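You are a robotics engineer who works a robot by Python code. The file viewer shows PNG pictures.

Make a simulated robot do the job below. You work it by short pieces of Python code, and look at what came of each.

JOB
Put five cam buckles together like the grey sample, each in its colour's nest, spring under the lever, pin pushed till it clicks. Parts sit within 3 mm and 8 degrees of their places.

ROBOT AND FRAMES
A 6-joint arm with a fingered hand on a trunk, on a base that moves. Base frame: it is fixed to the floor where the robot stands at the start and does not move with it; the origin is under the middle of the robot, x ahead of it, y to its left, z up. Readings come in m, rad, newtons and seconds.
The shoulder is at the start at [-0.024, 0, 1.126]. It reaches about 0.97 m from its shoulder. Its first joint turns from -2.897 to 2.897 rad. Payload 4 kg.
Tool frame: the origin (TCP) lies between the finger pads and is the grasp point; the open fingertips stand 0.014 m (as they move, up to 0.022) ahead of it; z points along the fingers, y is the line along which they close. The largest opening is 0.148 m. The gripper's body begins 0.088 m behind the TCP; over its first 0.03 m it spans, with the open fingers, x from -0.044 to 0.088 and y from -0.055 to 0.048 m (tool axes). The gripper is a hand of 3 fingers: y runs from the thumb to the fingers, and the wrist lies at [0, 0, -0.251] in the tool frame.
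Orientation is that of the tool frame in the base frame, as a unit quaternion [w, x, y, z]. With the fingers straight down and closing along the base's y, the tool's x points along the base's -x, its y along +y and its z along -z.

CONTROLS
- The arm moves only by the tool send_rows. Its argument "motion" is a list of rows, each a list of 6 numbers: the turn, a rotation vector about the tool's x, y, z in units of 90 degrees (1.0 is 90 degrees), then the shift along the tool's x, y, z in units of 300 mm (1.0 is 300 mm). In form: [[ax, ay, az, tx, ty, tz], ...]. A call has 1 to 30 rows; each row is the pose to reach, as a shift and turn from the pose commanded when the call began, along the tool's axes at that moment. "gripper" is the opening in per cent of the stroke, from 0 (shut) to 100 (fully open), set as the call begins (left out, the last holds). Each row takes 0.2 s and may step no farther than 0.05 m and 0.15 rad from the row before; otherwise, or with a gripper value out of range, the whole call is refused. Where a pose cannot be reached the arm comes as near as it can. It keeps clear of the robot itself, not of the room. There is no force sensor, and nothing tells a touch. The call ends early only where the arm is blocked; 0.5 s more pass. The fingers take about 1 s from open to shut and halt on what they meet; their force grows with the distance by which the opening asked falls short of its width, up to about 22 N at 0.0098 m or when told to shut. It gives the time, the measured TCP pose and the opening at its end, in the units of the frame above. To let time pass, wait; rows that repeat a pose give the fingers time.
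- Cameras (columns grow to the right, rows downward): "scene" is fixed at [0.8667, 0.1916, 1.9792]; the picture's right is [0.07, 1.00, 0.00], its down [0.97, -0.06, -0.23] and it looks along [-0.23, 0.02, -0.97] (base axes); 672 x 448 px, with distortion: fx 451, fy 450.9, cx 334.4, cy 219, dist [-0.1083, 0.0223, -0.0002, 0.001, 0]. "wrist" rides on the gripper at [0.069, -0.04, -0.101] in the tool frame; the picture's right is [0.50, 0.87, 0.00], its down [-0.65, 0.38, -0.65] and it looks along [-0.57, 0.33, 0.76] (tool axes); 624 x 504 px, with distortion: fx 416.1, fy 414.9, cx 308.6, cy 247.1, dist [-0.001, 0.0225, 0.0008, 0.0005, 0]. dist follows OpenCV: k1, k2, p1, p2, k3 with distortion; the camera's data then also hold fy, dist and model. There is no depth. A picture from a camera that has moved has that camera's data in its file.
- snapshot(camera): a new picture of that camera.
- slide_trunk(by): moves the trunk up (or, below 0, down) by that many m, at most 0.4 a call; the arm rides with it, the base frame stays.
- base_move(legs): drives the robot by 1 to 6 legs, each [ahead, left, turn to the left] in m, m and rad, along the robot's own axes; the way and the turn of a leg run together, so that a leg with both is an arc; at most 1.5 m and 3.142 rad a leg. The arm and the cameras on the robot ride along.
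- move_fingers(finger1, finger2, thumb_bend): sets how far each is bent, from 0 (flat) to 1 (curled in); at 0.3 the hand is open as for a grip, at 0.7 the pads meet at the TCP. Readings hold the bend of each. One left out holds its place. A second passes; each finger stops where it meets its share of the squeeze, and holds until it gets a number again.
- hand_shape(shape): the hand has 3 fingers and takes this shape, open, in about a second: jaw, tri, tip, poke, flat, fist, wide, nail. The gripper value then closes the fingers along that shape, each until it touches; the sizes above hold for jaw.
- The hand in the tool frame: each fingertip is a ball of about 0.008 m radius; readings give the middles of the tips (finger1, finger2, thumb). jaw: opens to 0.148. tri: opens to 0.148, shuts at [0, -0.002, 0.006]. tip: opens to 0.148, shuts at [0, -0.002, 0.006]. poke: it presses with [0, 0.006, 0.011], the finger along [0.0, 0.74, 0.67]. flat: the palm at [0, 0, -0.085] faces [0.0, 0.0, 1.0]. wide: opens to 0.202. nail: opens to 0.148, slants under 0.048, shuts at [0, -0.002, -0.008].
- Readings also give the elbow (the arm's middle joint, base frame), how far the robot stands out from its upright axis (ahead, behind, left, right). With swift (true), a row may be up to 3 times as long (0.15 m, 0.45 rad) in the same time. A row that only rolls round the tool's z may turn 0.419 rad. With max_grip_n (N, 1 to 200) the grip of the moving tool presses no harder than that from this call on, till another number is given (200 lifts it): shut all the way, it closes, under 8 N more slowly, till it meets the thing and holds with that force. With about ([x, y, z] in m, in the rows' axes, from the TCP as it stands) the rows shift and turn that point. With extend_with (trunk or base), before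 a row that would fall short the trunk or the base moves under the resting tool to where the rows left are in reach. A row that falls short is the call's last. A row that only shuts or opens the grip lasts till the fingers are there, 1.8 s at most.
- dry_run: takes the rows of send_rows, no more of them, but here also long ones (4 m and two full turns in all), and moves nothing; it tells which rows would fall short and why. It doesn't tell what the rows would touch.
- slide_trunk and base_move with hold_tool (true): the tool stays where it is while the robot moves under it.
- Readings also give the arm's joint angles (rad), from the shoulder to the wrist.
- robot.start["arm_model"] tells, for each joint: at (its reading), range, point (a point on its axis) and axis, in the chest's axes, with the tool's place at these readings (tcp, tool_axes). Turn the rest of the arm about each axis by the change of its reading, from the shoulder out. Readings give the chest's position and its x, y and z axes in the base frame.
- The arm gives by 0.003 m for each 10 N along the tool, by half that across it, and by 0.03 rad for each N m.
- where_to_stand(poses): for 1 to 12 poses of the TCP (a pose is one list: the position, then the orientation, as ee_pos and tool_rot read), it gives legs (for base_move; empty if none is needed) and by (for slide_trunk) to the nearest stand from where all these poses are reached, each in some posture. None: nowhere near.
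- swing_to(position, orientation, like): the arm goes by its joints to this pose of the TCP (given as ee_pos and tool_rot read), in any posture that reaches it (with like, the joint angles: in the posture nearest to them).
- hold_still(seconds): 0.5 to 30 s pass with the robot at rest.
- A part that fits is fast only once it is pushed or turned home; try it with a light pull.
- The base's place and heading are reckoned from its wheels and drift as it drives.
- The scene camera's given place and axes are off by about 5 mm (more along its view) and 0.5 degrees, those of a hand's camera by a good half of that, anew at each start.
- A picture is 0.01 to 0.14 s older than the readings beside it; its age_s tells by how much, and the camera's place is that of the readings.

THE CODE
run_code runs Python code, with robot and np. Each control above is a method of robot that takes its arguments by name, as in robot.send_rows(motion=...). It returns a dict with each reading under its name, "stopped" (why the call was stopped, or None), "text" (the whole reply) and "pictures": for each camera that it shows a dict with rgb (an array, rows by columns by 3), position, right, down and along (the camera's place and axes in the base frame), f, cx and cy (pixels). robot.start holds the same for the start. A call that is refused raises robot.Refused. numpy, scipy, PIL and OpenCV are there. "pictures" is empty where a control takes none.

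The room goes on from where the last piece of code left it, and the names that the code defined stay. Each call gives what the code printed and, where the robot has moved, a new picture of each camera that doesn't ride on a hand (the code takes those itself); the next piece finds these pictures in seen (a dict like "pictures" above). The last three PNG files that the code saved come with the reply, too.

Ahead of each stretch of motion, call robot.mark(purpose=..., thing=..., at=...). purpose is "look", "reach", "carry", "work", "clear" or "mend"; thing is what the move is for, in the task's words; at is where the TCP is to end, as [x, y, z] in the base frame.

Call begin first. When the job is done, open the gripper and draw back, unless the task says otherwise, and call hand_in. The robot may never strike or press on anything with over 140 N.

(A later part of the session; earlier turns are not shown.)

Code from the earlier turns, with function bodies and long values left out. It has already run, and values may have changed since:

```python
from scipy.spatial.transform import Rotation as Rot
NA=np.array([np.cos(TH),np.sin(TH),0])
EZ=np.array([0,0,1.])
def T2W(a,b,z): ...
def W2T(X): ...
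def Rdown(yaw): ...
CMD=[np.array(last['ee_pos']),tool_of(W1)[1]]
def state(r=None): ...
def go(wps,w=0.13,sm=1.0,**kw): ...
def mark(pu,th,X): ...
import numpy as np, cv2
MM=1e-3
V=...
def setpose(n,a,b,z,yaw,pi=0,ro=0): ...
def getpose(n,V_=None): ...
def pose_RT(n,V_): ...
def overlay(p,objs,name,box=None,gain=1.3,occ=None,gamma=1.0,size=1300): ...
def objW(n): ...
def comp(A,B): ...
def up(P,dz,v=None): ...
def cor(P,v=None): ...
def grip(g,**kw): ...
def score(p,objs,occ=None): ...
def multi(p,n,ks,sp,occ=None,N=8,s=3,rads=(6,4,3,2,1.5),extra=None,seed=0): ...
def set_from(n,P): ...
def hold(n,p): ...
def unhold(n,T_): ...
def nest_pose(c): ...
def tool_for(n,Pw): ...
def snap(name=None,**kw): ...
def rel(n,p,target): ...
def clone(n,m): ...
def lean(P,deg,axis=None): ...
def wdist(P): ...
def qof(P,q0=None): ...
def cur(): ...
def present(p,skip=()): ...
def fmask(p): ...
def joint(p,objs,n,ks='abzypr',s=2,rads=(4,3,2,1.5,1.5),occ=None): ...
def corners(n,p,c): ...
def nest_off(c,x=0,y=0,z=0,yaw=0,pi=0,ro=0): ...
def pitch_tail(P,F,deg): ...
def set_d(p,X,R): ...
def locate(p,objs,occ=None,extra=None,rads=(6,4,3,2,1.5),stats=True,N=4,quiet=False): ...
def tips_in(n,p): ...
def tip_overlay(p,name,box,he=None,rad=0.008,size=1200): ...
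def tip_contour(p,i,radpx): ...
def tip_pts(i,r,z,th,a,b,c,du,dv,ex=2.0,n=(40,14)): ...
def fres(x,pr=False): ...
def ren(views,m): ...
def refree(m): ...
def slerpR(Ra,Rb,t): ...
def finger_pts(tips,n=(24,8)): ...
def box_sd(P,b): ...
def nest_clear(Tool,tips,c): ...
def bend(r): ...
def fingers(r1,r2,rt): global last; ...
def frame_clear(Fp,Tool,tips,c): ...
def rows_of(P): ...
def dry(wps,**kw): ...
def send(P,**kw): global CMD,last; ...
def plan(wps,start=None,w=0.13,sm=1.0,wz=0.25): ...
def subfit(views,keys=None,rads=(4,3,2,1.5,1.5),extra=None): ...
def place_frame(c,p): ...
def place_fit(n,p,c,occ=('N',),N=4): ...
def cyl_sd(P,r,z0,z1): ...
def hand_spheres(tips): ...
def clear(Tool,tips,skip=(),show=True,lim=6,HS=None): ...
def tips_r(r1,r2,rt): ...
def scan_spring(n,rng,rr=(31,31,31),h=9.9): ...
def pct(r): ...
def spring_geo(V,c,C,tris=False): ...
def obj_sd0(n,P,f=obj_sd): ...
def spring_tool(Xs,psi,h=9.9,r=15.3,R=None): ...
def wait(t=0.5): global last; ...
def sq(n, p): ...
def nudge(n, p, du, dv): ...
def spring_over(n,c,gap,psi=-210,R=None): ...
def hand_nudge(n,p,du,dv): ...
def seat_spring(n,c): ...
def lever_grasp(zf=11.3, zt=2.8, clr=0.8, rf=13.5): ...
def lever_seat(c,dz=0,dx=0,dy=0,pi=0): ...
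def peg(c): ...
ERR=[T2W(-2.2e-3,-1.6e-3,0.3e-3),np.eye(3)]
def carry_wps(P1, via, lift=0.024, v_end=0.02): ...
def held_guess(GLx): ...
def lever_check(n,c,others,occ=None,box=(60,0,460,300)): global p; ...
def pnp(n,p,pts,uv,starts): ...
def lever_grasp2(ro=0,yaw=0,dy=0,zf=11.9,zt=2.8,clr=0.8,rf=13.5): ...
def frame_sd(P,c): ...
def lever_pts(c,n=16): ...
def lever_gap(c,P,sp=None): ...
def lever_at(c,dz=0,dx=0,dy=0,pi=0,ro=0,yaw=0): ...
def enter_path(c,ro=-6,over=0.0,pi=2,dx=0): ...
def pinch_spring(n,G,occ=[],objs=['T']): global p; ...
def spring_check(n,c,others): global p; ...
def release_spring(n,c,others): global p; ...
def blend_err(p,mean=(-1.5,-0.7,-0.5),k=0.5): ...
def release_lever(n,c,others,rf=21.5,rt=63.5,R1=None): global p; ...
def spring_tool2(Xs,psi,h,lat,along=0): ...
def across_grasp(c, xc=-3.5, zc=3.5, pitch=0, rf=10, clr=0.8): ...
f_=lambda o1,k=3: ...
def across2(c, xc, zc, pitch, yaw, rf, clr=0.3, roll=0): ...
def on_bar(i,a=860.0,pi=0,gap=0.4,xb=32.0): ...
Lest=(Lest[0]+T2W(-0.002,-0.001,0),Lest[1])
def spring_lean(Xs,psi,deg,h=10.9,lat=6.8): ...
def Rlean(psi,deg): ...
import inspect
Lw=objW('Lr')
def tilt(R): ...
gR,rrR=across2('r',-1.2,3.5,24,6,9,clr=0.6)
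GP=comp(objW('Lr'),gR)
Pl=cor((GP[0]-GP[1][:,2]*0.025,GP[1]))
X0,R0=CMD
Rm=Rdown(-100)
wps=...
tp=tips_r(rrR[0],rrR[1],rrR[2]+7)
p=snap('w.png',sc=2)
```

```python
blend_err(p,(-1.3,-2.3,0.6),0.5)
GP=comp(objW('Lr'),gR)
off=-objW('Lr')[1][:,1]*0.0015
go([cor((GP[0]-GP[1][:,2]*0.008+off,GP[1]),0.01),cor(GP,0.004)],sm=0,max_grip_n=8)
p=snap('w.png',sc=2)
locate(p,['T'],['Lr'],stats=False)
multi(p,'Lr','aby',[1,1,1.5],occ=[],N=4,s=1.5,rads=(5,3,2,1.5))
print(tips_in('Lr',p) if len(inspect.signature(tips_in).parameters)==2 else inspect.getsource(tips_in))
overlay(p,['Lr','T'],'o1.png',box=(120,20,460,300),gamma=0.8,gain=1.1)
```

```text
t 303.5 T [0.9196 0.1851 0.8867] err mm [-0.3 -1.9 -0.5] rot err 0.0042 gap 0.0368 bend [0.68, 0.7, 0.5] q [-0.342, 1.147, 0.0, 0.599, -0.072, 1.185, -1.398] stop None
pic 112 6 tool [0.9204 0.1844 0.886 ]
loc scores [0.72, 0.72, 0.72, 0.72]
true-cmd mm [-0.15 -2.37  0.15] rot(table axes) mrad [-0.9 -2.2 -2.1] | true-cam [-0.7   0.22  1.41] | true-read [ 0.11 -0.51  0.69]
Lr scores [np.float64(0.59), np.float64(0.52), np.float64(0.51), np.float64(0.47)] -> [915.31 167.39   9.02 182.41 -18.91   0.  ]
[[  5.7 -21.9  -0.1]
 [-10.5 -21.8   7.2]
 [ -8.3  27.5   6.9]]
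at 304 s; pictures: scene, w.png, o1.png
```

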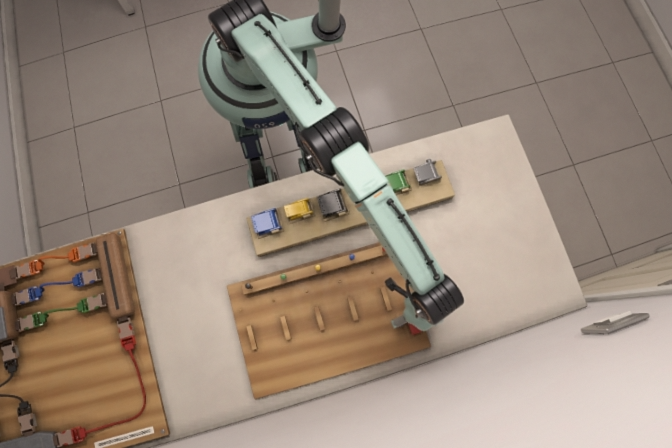

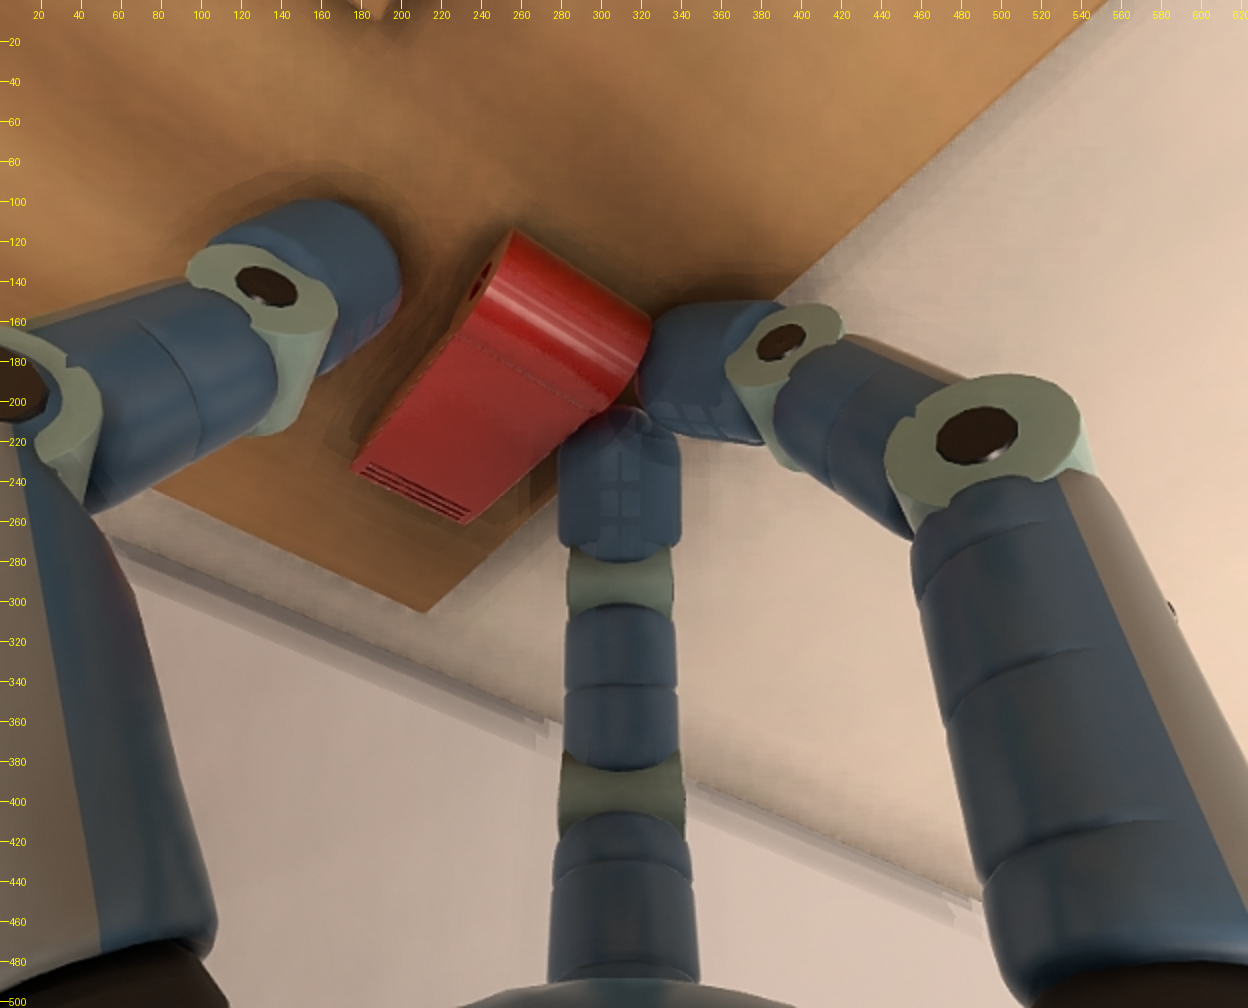

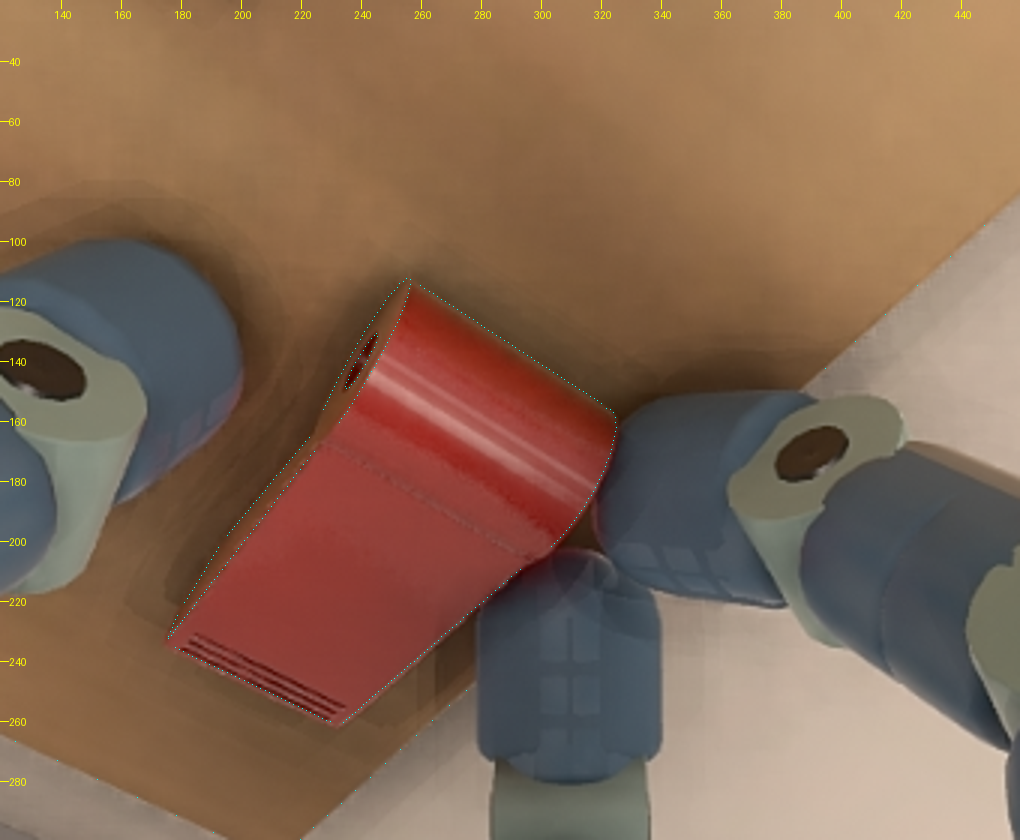

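```python
fingers(None,None,rrR[2]-12)
last=robot.hold_still(seconds=0.8);state();print((np.array(last['fingertips'])/MM).round(1).tolist())
p=snap('w.png',sc=2)
locate(p,['T'],['Lr'],stats=False)
multi(p,'Lr','abzypr',[1,2,.5,1.5,1,1],occ=[],N=8,s=1.5,rads=(5,3,2,1.5))
print(tips_in('Lr',p))
overlay(p,['Lr','T'],'o1.png',box=(120,20,460,300),gamma=0.8,gain=1.1)
```

```text
t 304.8 T [0.9195 0.185  0.8869] err mm [-0.4 -1.9 -0.3] rot err 0.0042 gap 0.0238 bend [0.67, 0.69, 0.59] q [-0.342, 1.145, 0.0, 0.6, -0.072, 1.183, -1.398] stop None
[[10.3, 8.0, 5.8], [-6.2, 6.5, 5.8], [-0.6, -29.0, 6.6]]
t 305.6 T [0.9195 0.1851 0.8867] err mm [-0.4 -1.8 -0.5] rot err 0.0042 gap 0.0231 bend [0.68, 0.7, 0.59] q [-0.342, 1.147, 0.0, 0.6, -0.072, 1.183, -1.398] stop None
[[10.9, 7.2, 6.1], [-6.2, 6.5, 5.8], [-0.6, -29.0, 6.6]]
pic 113 6 tool [0.9203 0.1843 0.8859]
loc scores [0.66, 0.66, 0.66, 0.66]
true-cmd mm [-0.24 -2.33  0.01] rot(table axes) mrad [-0.8 -2.7 -2.1] | true-cam [-0.66  0.33  1.37] | true-read [ 0.12 -0.49  0.56]
Lr scores [np.float64(0.37), np.float64(0.32), np.float64(0.31), np.float64(0.28), np.float64(0.27), np.float64(0.24), np.float64(0.24), np.float64(0.09)] -> [914.67 169.34  10.94 183.48 -20.9    0.92]
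[[  4.6 -21.2  -1.6]
 [-10.6 -21.8   6.2]
 [ -8.5  14.    3.8]]
at 306 s; pictures: scene, w.png, o1.png
```

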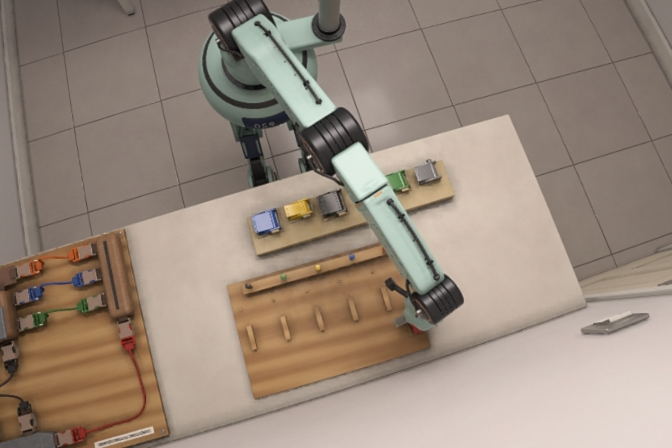

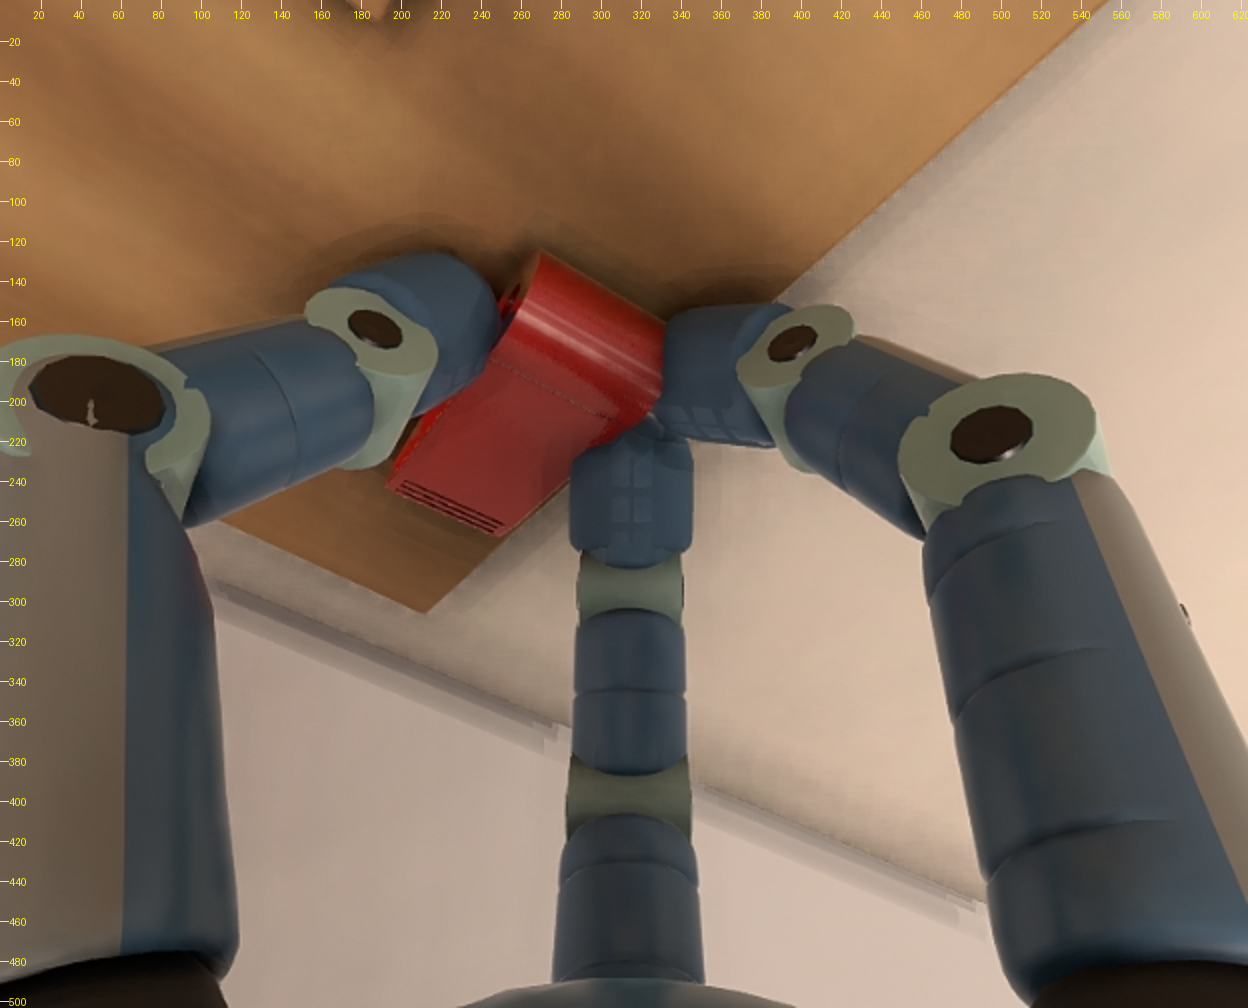

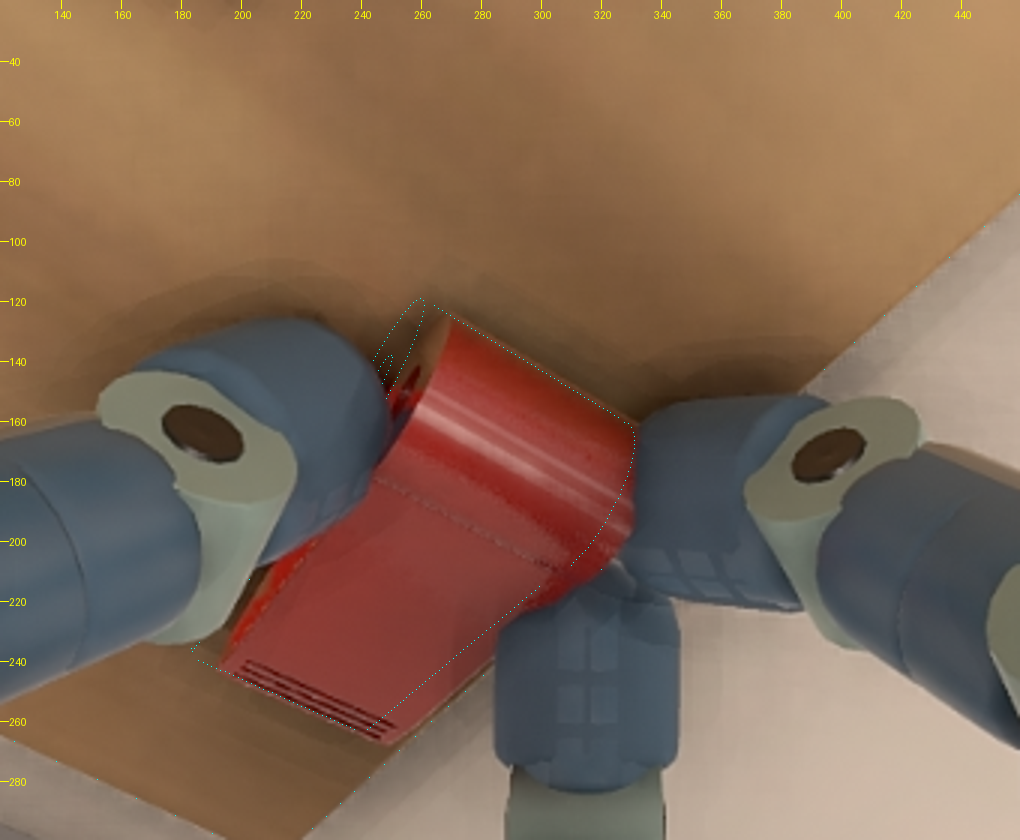

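```python
setpose('Lr',915.3,173.5,9.02,183.5,-18.9,0)
multi(p,'Lr','abzypr',[.7,1,.3,1,.7,.7],occ=[],N=8,s=1.5,rads=(4,3,2,1.5))
print(tips_in('Lr',p))
overlay(p,['Lr','T'],'o1.png',box=(160,80,380,300),gamma=0.8,gain=1.1)
```

```text
Lr scores [np.float64(0.5), np.float64(0.5), np.float64(0.5), np.float64(0.46), np.float64(0.46), np.float64(0.44), np.float64(0.43), np.float64(0.43)] -> [914.96 173.15   8.92 184.8  -19.27  -1.67]
[[  5.5 -17.5  -0.5]
 [-10.  -18.1   6.9]
 [ -7.1  17.7   5.9]]
at 306 s; pictures: o1.png
```

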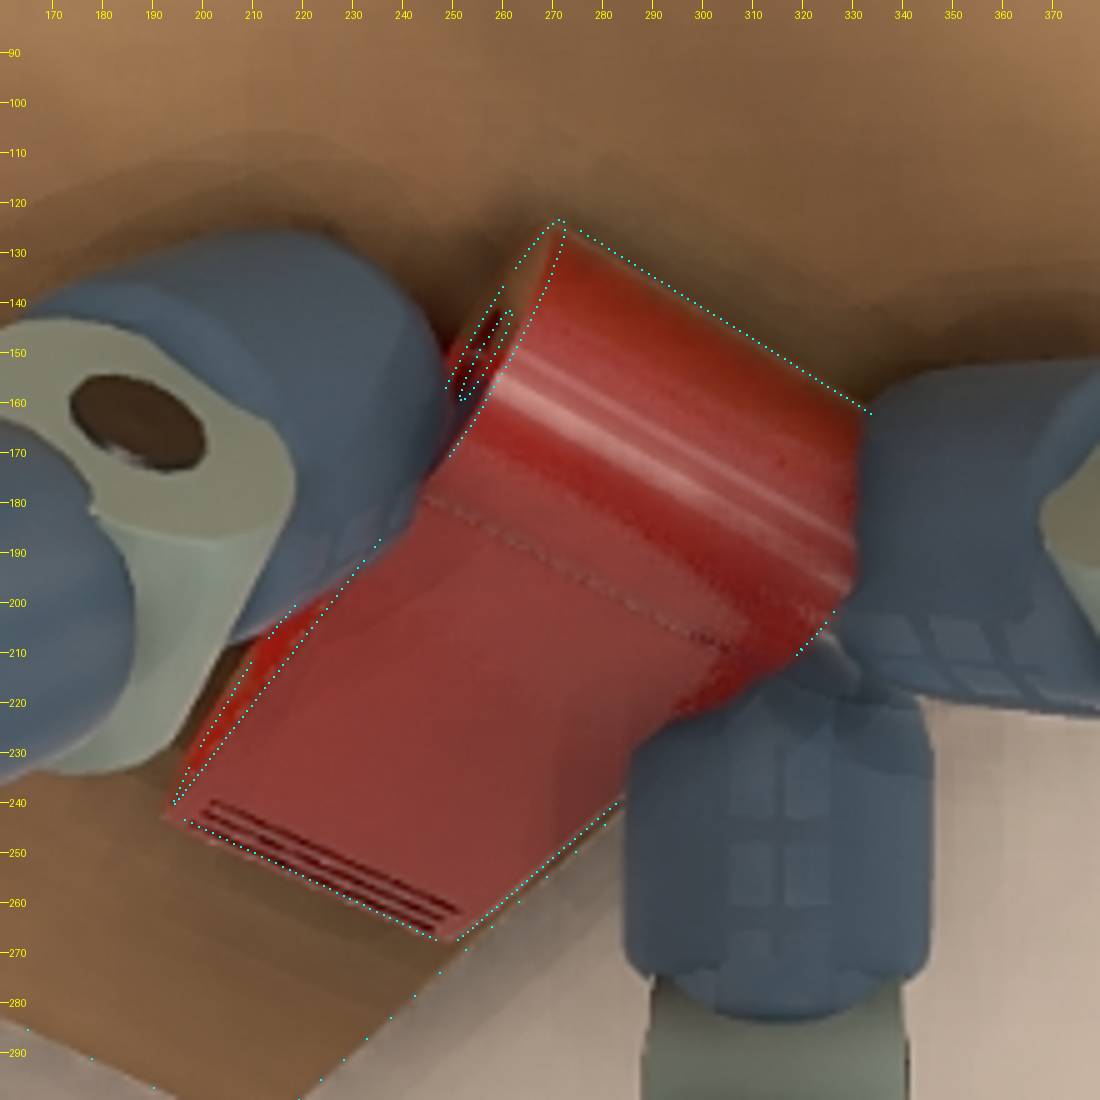

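```python
hold('Lr',p)
Bp=tool_for('Lr',on_bar(4,a=856,pi=-6))
print(wdist(Bp),wdist(up(Bp,0.02)),W2T(Bp[0]),tilt(Bp[1]))
mark('carry','red lever',Bp[0])
go([up(CMD,0.006,0.004),(CMD[0]+EZ*0.024-NA*0.004,CMD[1],0.009)],sm=0)
p=snap('w.png',sc=2)
locate(p,['T'],['Lr'],stats=False)
print(getpose('Lr'))
multi(p,'Lr','abzypr',[.5,.5,.3,1,1,1],occ=[],N=8,s=1.5,rads=(4,3,2,1.5))
print(tips_in('Lr',p))
overlay(p,['Lr','T'],'o1.png',box=(160,80,380,300),gamma=0.8,gain=1.1)
```

```text
0.7108 0.7111 [0.8723 0.1519 0.8912] 18.6
t 306.7 T [0.9139 0.1856 0.9105] err mm [-1.9 -1.3 -0.7] rot err 0.0042 gap 0.0231 bend [0.68, 0.7, 0.59] q [-0.346, 1.089, 0.0, 0.648, -0.072, 1.194, -1.395] stop None
pic 114 6 tool [0.9149 0.1861 0.9128]
loc scores [0.65, 0.65, 0.65, 0.65]
true-cmd mm [-0.91 -2.13  0.8 ] rot(table axes) mrad [ 0.3 -1.9 -1.6] | true-cam [-0.   -1.27 -0.72] | true-read [ 0.98 -0.79  1.54]
[  7.0144 -10.5992   8.4893   3.2993  24.4766 178.0322]
Lr scores [np.float64(0.78), np.float64(0.78), np.float64(0.7), np.float64(0.58), np.float64(0.56), np.float64(0.54), np.float64(0.49), np.float64(0.44)] -> [  7.24 -11.34   7.07   3.35  26.07 179.71]
[[  4.7 -18.3  -1.3]
 [-10.6 -18.6   6.5]
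 [ -7.8  17.2   4.4]]
at 307 s; pictures: scene, w.png, o1.png
```

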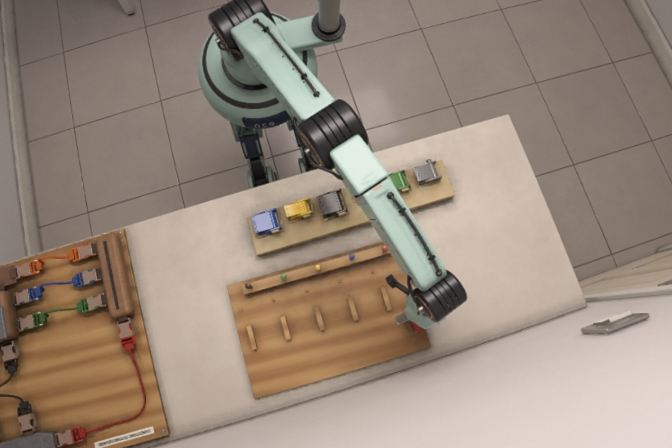

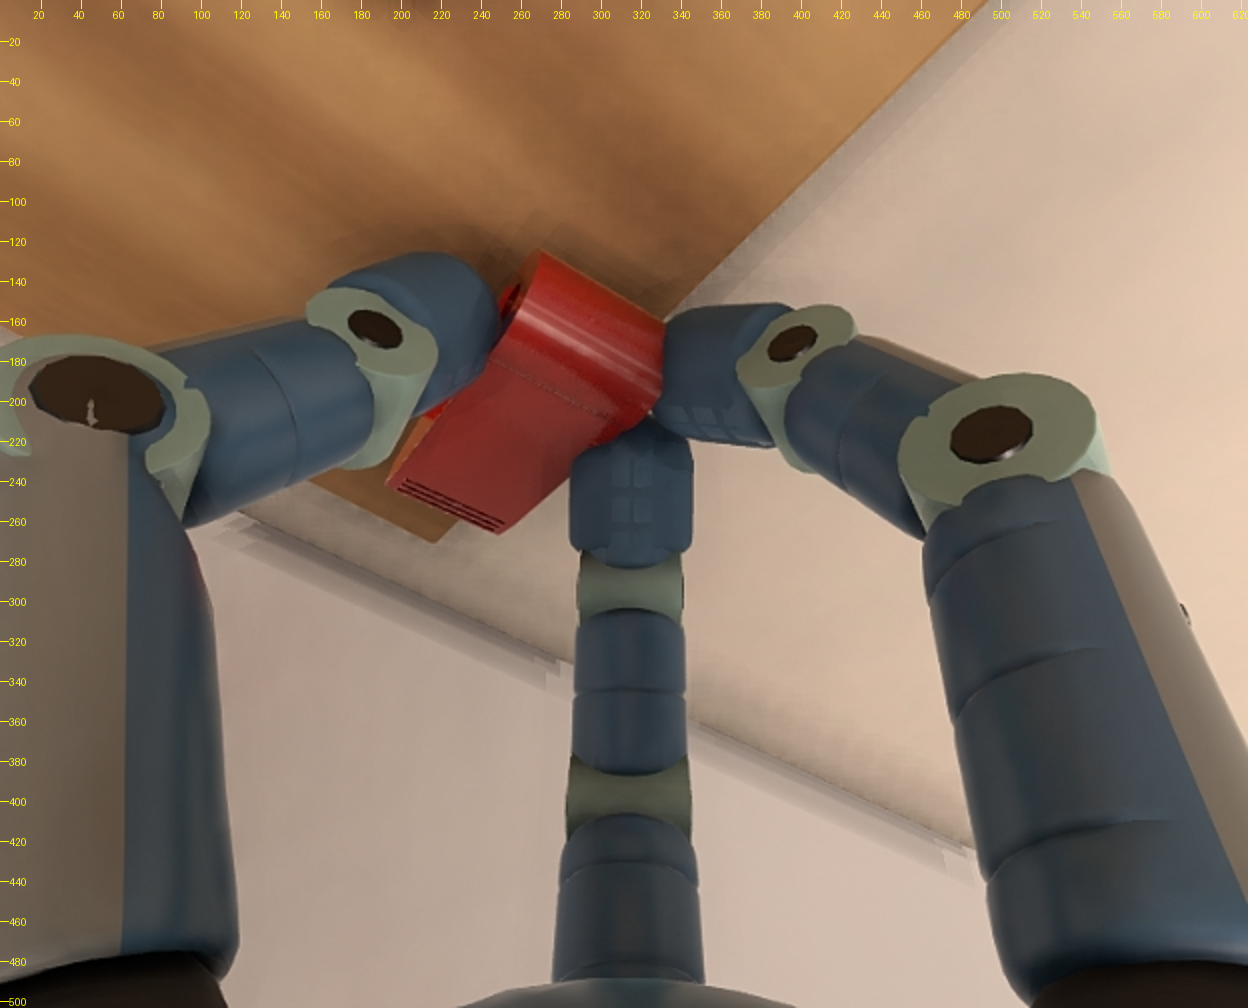

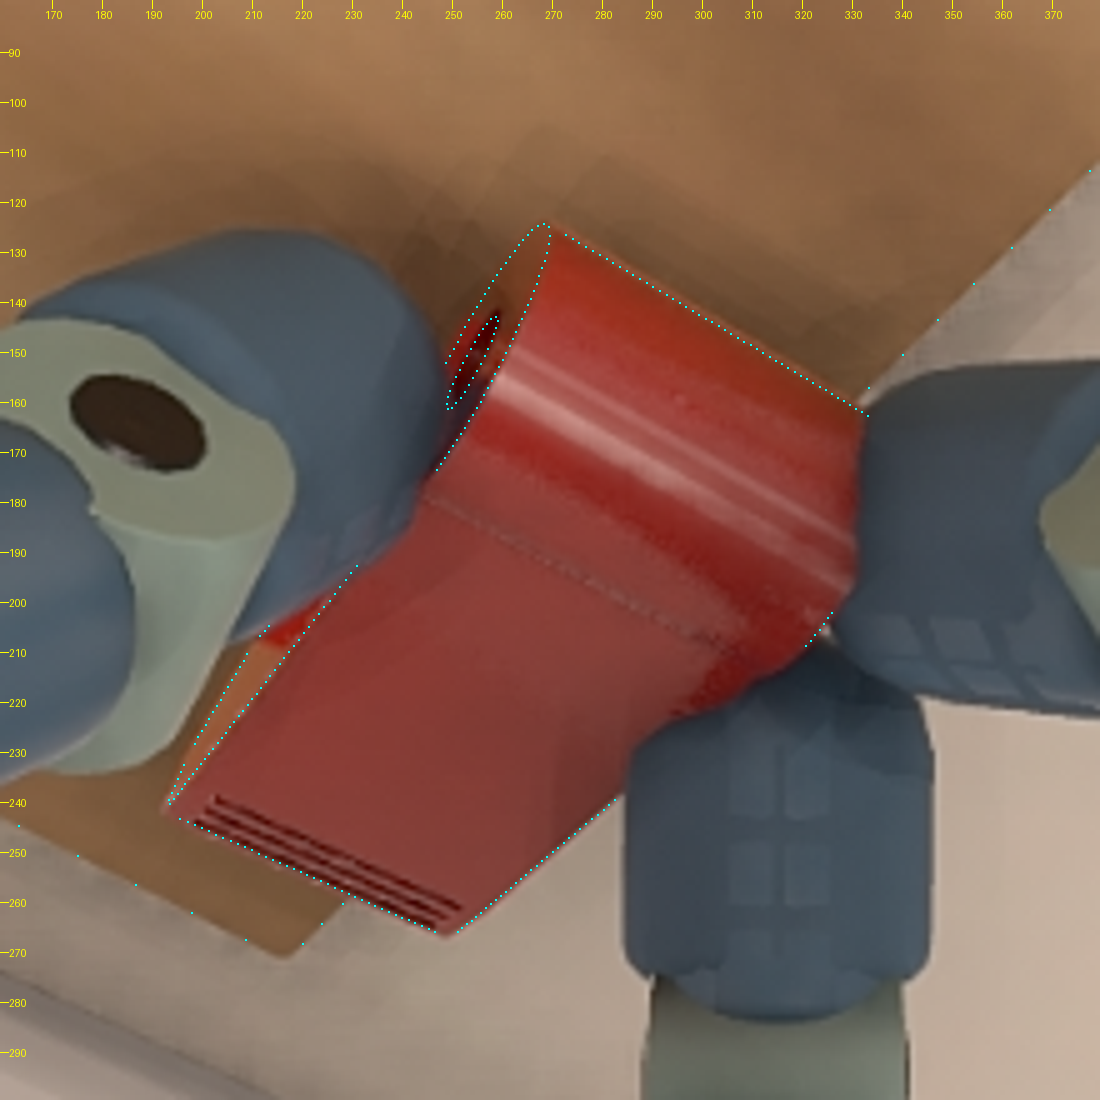

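```python
ERR[0]=T2W(-1.2e-3,-2.3e-3,0.4e-3);ERR[1]=np.eye(3)
Lb_=on_bar(4,a=856,pi=-6,gap=0.8)
Bp=tool_for('Lr',Lb_)
tp=np.array(last['fingertips'])
X0,R0=CMD
Pq=cor(up(Bp,0.006))
wps=[((X0+Pq[0])/2+EZ*0.014,slerpR(R0,Pq[1],0.55)),(Pq[0]+EZ*0.012,Pq[1]),(Pq[0],Pq[1],0.006)]
for P in plan(wps,w=0.13)[::2]:
    Lp=comp(P,pose_RT('Lr',V));zl=((lever_pts('r')*MM@Lp[1].T+Lp[0])[:,2].min()-0.8694)/MM
    print(W2T(P[0]).round(3),wdist(P),round(zl,1),end=' ');clear(P,tp,lim=10)
clear(Bp,tp)
go(wps,w=0.13)
p=snap('w.png',sc=2)
locate(p,['T','Pr','Pb'],['Lr'],stats=False)
multi(p,'Lr','abzypr',[.3,.3,.3,.5,.5,.5],occ=[],N=4,s=1,rads=(3,2,1.5))
rel('Lr',p,Lb_)
overlay(p,['Lr','T'],'o1.png',box=(100,20,420,300),gamma=0.8,gain=1.1)
```

```text
[0.915 0.186 0.911] 0.7072 24.2 (24.9, 'T', 'f1')
[0.91  0.182 0.913] 0.6997 26.7 (25.8, 'T', 'f1')
[0.904 0.178 0.915] 0.6949 28.6 (26.7, 'T', 'th')
[0.898 0.173 0.917] 0.6942 30.2 (28.0, 'T', 'f1')
[0.892 0.168 0.916] 0.6964 29.6 (27.1, 'T', 'f1')
[0.885 0.162 0.913] 0.7003 26.2 (23.5, 'T', 'f1')
[0.878 0.157 0.91 ] 0.7061 22.8 (20.0, 'T', 'f1')
[0.874 0.154 0.902] 0.7093 15.1 (12.4, 'T', 'f1')
[0.874 0.154 0.896] 0.7093 9.2 [(6.4, 'T', 'f1')]
[(0.8, 'T', 'f1'), (5.5, 'T', 'f2')]
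t 310.5 T [0.8739 0.1536 0.8957] err mm [-0.1 -0.2 -0.7] rot err 0.0052 gap 0.023 bend [0.68, 0.7, 0.59] q [-0.424, 1.143, 0.0, 0.63, -0.382, 1.407, 0.429] stop None
pic 115 6 tool [0.8729 0.1506 0.8977]
loc scores [0.81, 0.81, 0.81, 0.81]
true-cmd mm [-0.49 -3.05 -0.16] rot(table axes) mrad [-0.5 -2.4 -3.2] | true-cam [ 0.6   0.15 -1.54] | true-read [-0.41 -2.89  0.5 ]
Lr scores [np.float64(0.8), np.float64(0.79), np.float64(0.78), np.float64(0.69)] -> [  7.87 -11.51   6.73   3.    26.16 179.98]
Lr vs place: xyz mm [ 0.57 -0.55  5.49] yaw,pitch,roll [ 0.14 -0.07  0.27]
at 311 s; pictures: scene, w.png, o1.png
```

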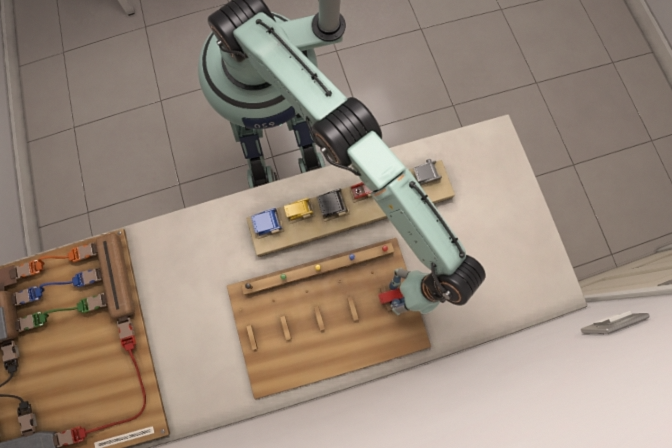

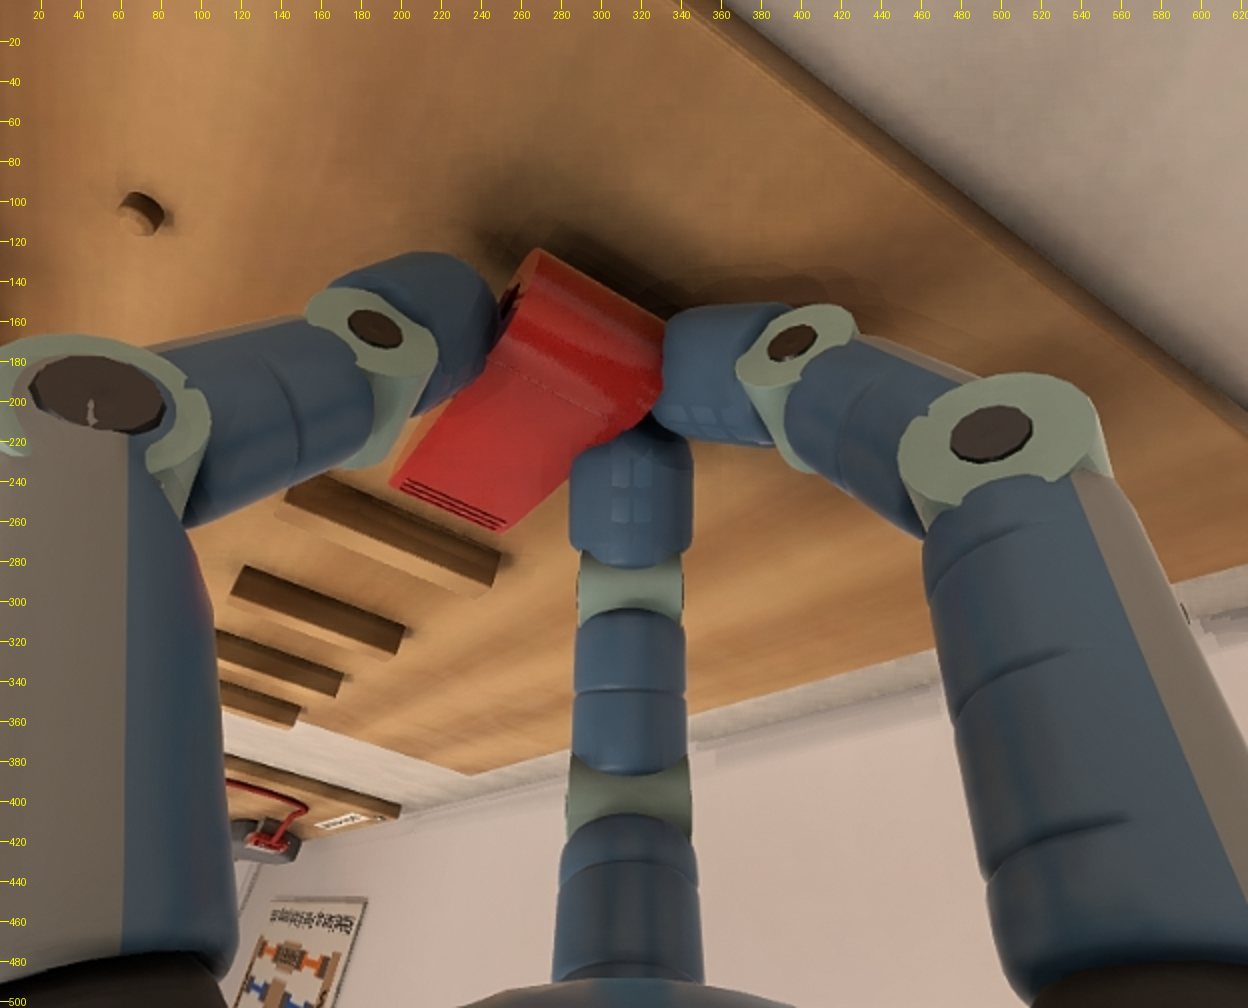

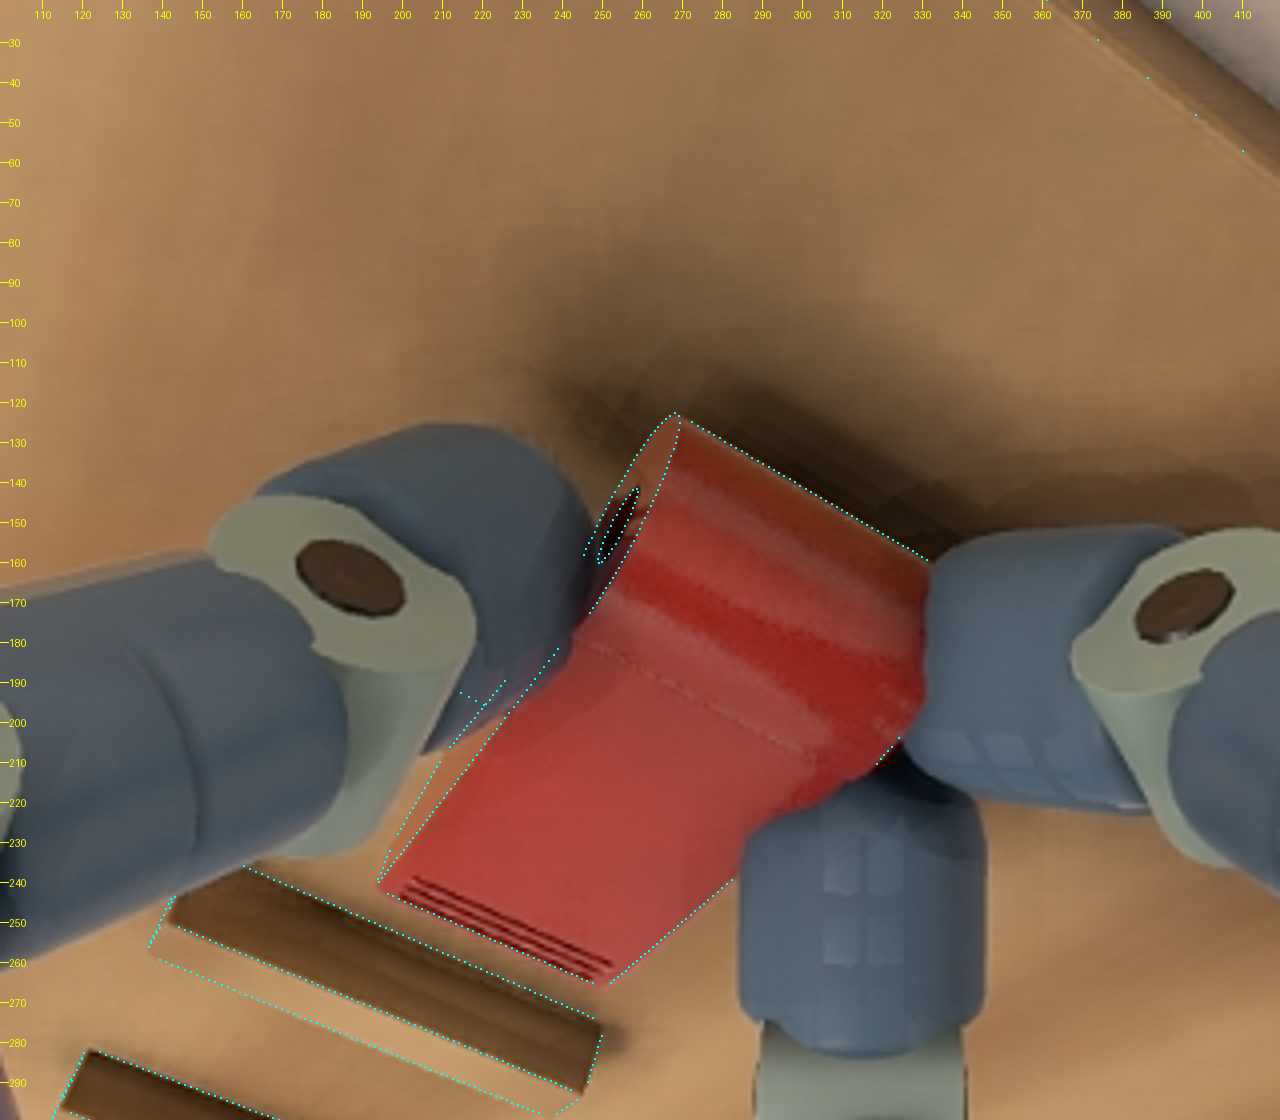

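```python
blend_err(p,(-1.2,-2.3,0.4),0.5)
Bp=tool_for('Lr',on_bar(4,a=856,pi=-6,gap=0.7))
clear(Bp,tp)
go([cor(Bp,0.003)],sm=0)
mark('clear','red lever',CMD[0]+EZ*0.025)
Trel=(CMD[0]+ERR[0],ERR[1]@CMD[1])
fingers(None,None,44)
unhold('Lr',Trel)
print(getpose('Lr'),V.get('Lr.on'))
p=snap('w.png',sc=2)
locate(p,['T'],['Lr'],stats=False)
gp_=getpose('Lr');print(gp_)
print(Lest[0],Rot.from_matrix(Lest[1]).as_euler('ZYX',degrees=True))
```

```text
[(0.7, 'T', 'f1'), (4.7, 'T', 'f2')]
t 311.2 T [0.8732 0.1526 0.8896] err mm [-0.5 -0.8 -0.9] rot err 0.0057 gap 0.023 bend [0.68, 0.7, 0.59] q [-0.426, 1.141, 0.0, 0.651, -0.389, 1.384, 0.442] stop None
t 312.5 T [0.8735 0.1526 0.89  ] err mm [-0.3 -0.8 -0.5] rot err 0.0057 gap 0.0378 bend [0.68, 0.7, 0.5] q [-0.426, 1.141, 0.0, 0.649, -0.389, 1.384, 0.442] stop None
[[10.3, 6.6, 6.5], [-7.0, 4.0, 6.3], [0.1, -46.3, 6.0]]
[861.0474 155.3894 881.8306  89.2694  -6.       0.    ] None
pic 116 6 tool [0.8736 0.1512 0.8896]
loc scores [0.77, 0.77, 0.77, 0.77]
true-cmd mm [-0.32 -2.69 -0.28] rot(table axes) mrad [-1.6 -5.6  1.8] | true-cam [-0.16 -0.45  0.66] | true-read [-0.03 -1.89  0.24]
[861.0474 155.3894 881.8306  89.2694  -6.       0.    ]
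[0.8405 0.1866 0.8784] [102.7194  -1.       0.    ]
at 312 s; pictures: scene, w.png
```

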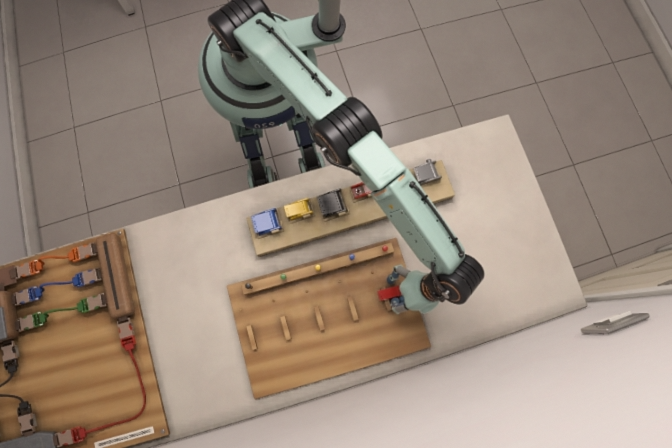

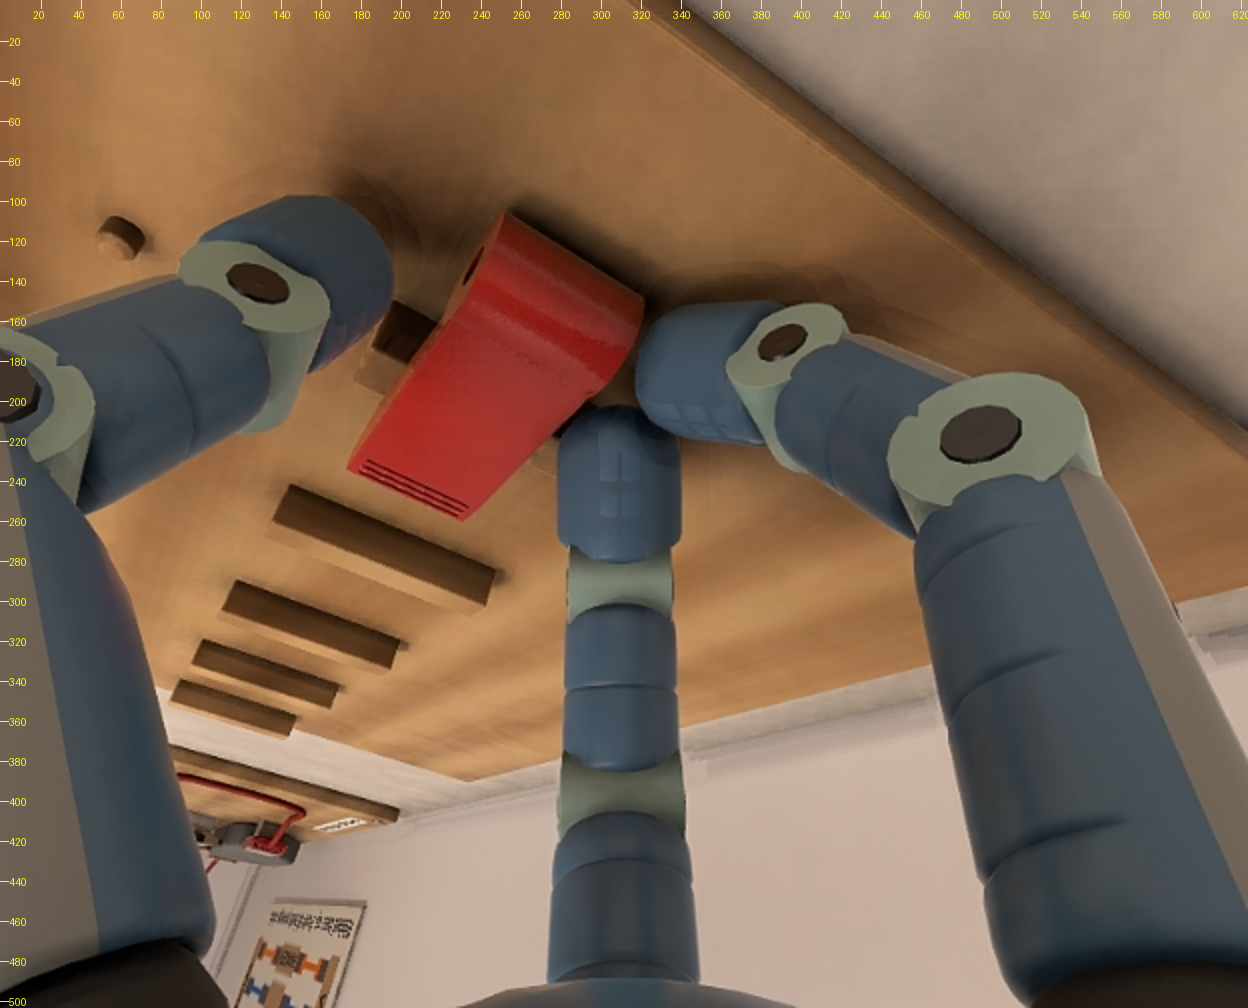

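```python
setpose('Lr',856.5,155.4,878.4,89.5,-1.5,0)
multi(p,'Lr','abzyp',[1.5,1,.2,1,.7],occ=[],N=10,s=1.5,rads=(5,3,2,1.5))
overlay(p,['Lr','T'],'o1.png',box=(120,60,380,300),gamma=0.8,gain=1.1)
gL=lever_grasp(zf=11.5,zt=0.9,rf=9)
GL=comp(objW('Lr'),gL)
print(W2T(GL[0]),wdist(GL),wdist(up(GL,0.025)),tilt(GL[1]))
tpo=tips_r(9,9,71)
clear(GL,tpo,lim=8)
print((gL[0]/MM+tpo/MM@gL[1].T).round(1))
X0,R0=CMD
Pl=cor(up(GL,0.022))
wps=[(X0+EZ*0.010+NA*0.001,R0,0.006),(X0+EZ*0.028,slerpR(R0,Pl[1],0.1)),((X0+Pl[0])/2+EZ*0.02,slerpR(R0,Pl[1],0.6)),(Pl[0],Pl[1])]
for P in plan(wps,w=0.13):
    print(W2T(P[0]).round(3),wdist(P),end=' ');clear((P[0]+ERR[0],P[1]),tpo,lim=10)
```

```text
Lr scores [np.float64(0.75), np.float64(0.62), np.float64(0.57), np.float64(0.43), np.float64(0.34), np.float64(0.32), np.float64(0.31), np.float64(0.3), np.float64(0.3), np.float64(0.26)] -> [855.08 154.78 878.18  88.07  -1.54   0.  ]
[0.8533 0.1021 0.8936] 0.6557 0.6567 6.7
[(0.6, 'Lr', 'th'), (0.8, 'Lr', 'f1'), (0.8, 'Lr', 'f2'), (3.5, 'T', 'th')]
[[-57.6  -7.8  11.5]
 [-57.6   7.8  11.5]
 [ 17.2   0.    0.7]]
[0.874 0.153 0.892] 0.7083 [(1.2, 'Lr', 'f1'), (3.2, 'Lr', 'f2'), (3.4, 'T', 'f1'), (4.4, 'T', 'f2')]
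[0.874 0.153 0.896] 0.7087 [(1.9, 'Lr', 'f1'), (5.0, 'Lr', 'f2'), (7.4, 'T', 'f2'), (7.7, 'T', 'f1')]
[0.874 0.153 0.905] 0.7097 [(5.6, 'Lr', 'f1')]
[0.874 0.153 0.914] 0.7104 (12.2, 'Lr', 'f1')
[0.872 0.15  0.919] 0.7099 (16.5, 'Lr', 'f1')
[0.871 0.146 0.92 ] 0.708 (17.6, 'Lr', 'f1')
[0.869 0.143 0.92 ] 0.7056 (18.3, 'Lr', 'f1')
[0.868 0.139 0.921] 0.7026 (18.6, 'Lr', 'f1')
[0.866 0.135 0.922] 0.6991 (18.9, 'Lr', 'f1')
[0.865 0.132 0.922] 0.6951 (19.0, 'Lr', 'f1')
[0.863 0.128 0.922] 0.6903 (18.4, 'Lr', 'f1')
[0.862 0.123 0.921] 0.6847 (16.6, 'Lr', 'f1')
[0.86  0.118 0.92 ] 0.6786 (14.5, 'Lr', 'f1')
[0.858 0.114 0.918] 0.672 (12.3, 'Lr', 'f1')
[0.856 0.109 0.917] 0.6652 (10.3, 'Lr', 'f1')
[0.855 0.106 0.916] 0.6602 [(9.5, 'Lr', 'f1'), (9.6, 'Lr', 'f2')]
[0.854 0.105 0.915] 0.6582 [(9.0, 'Lr', 'f1'), (9.0, 'Lr', 'f2')]
at 312 s; pictures: o1.png
```

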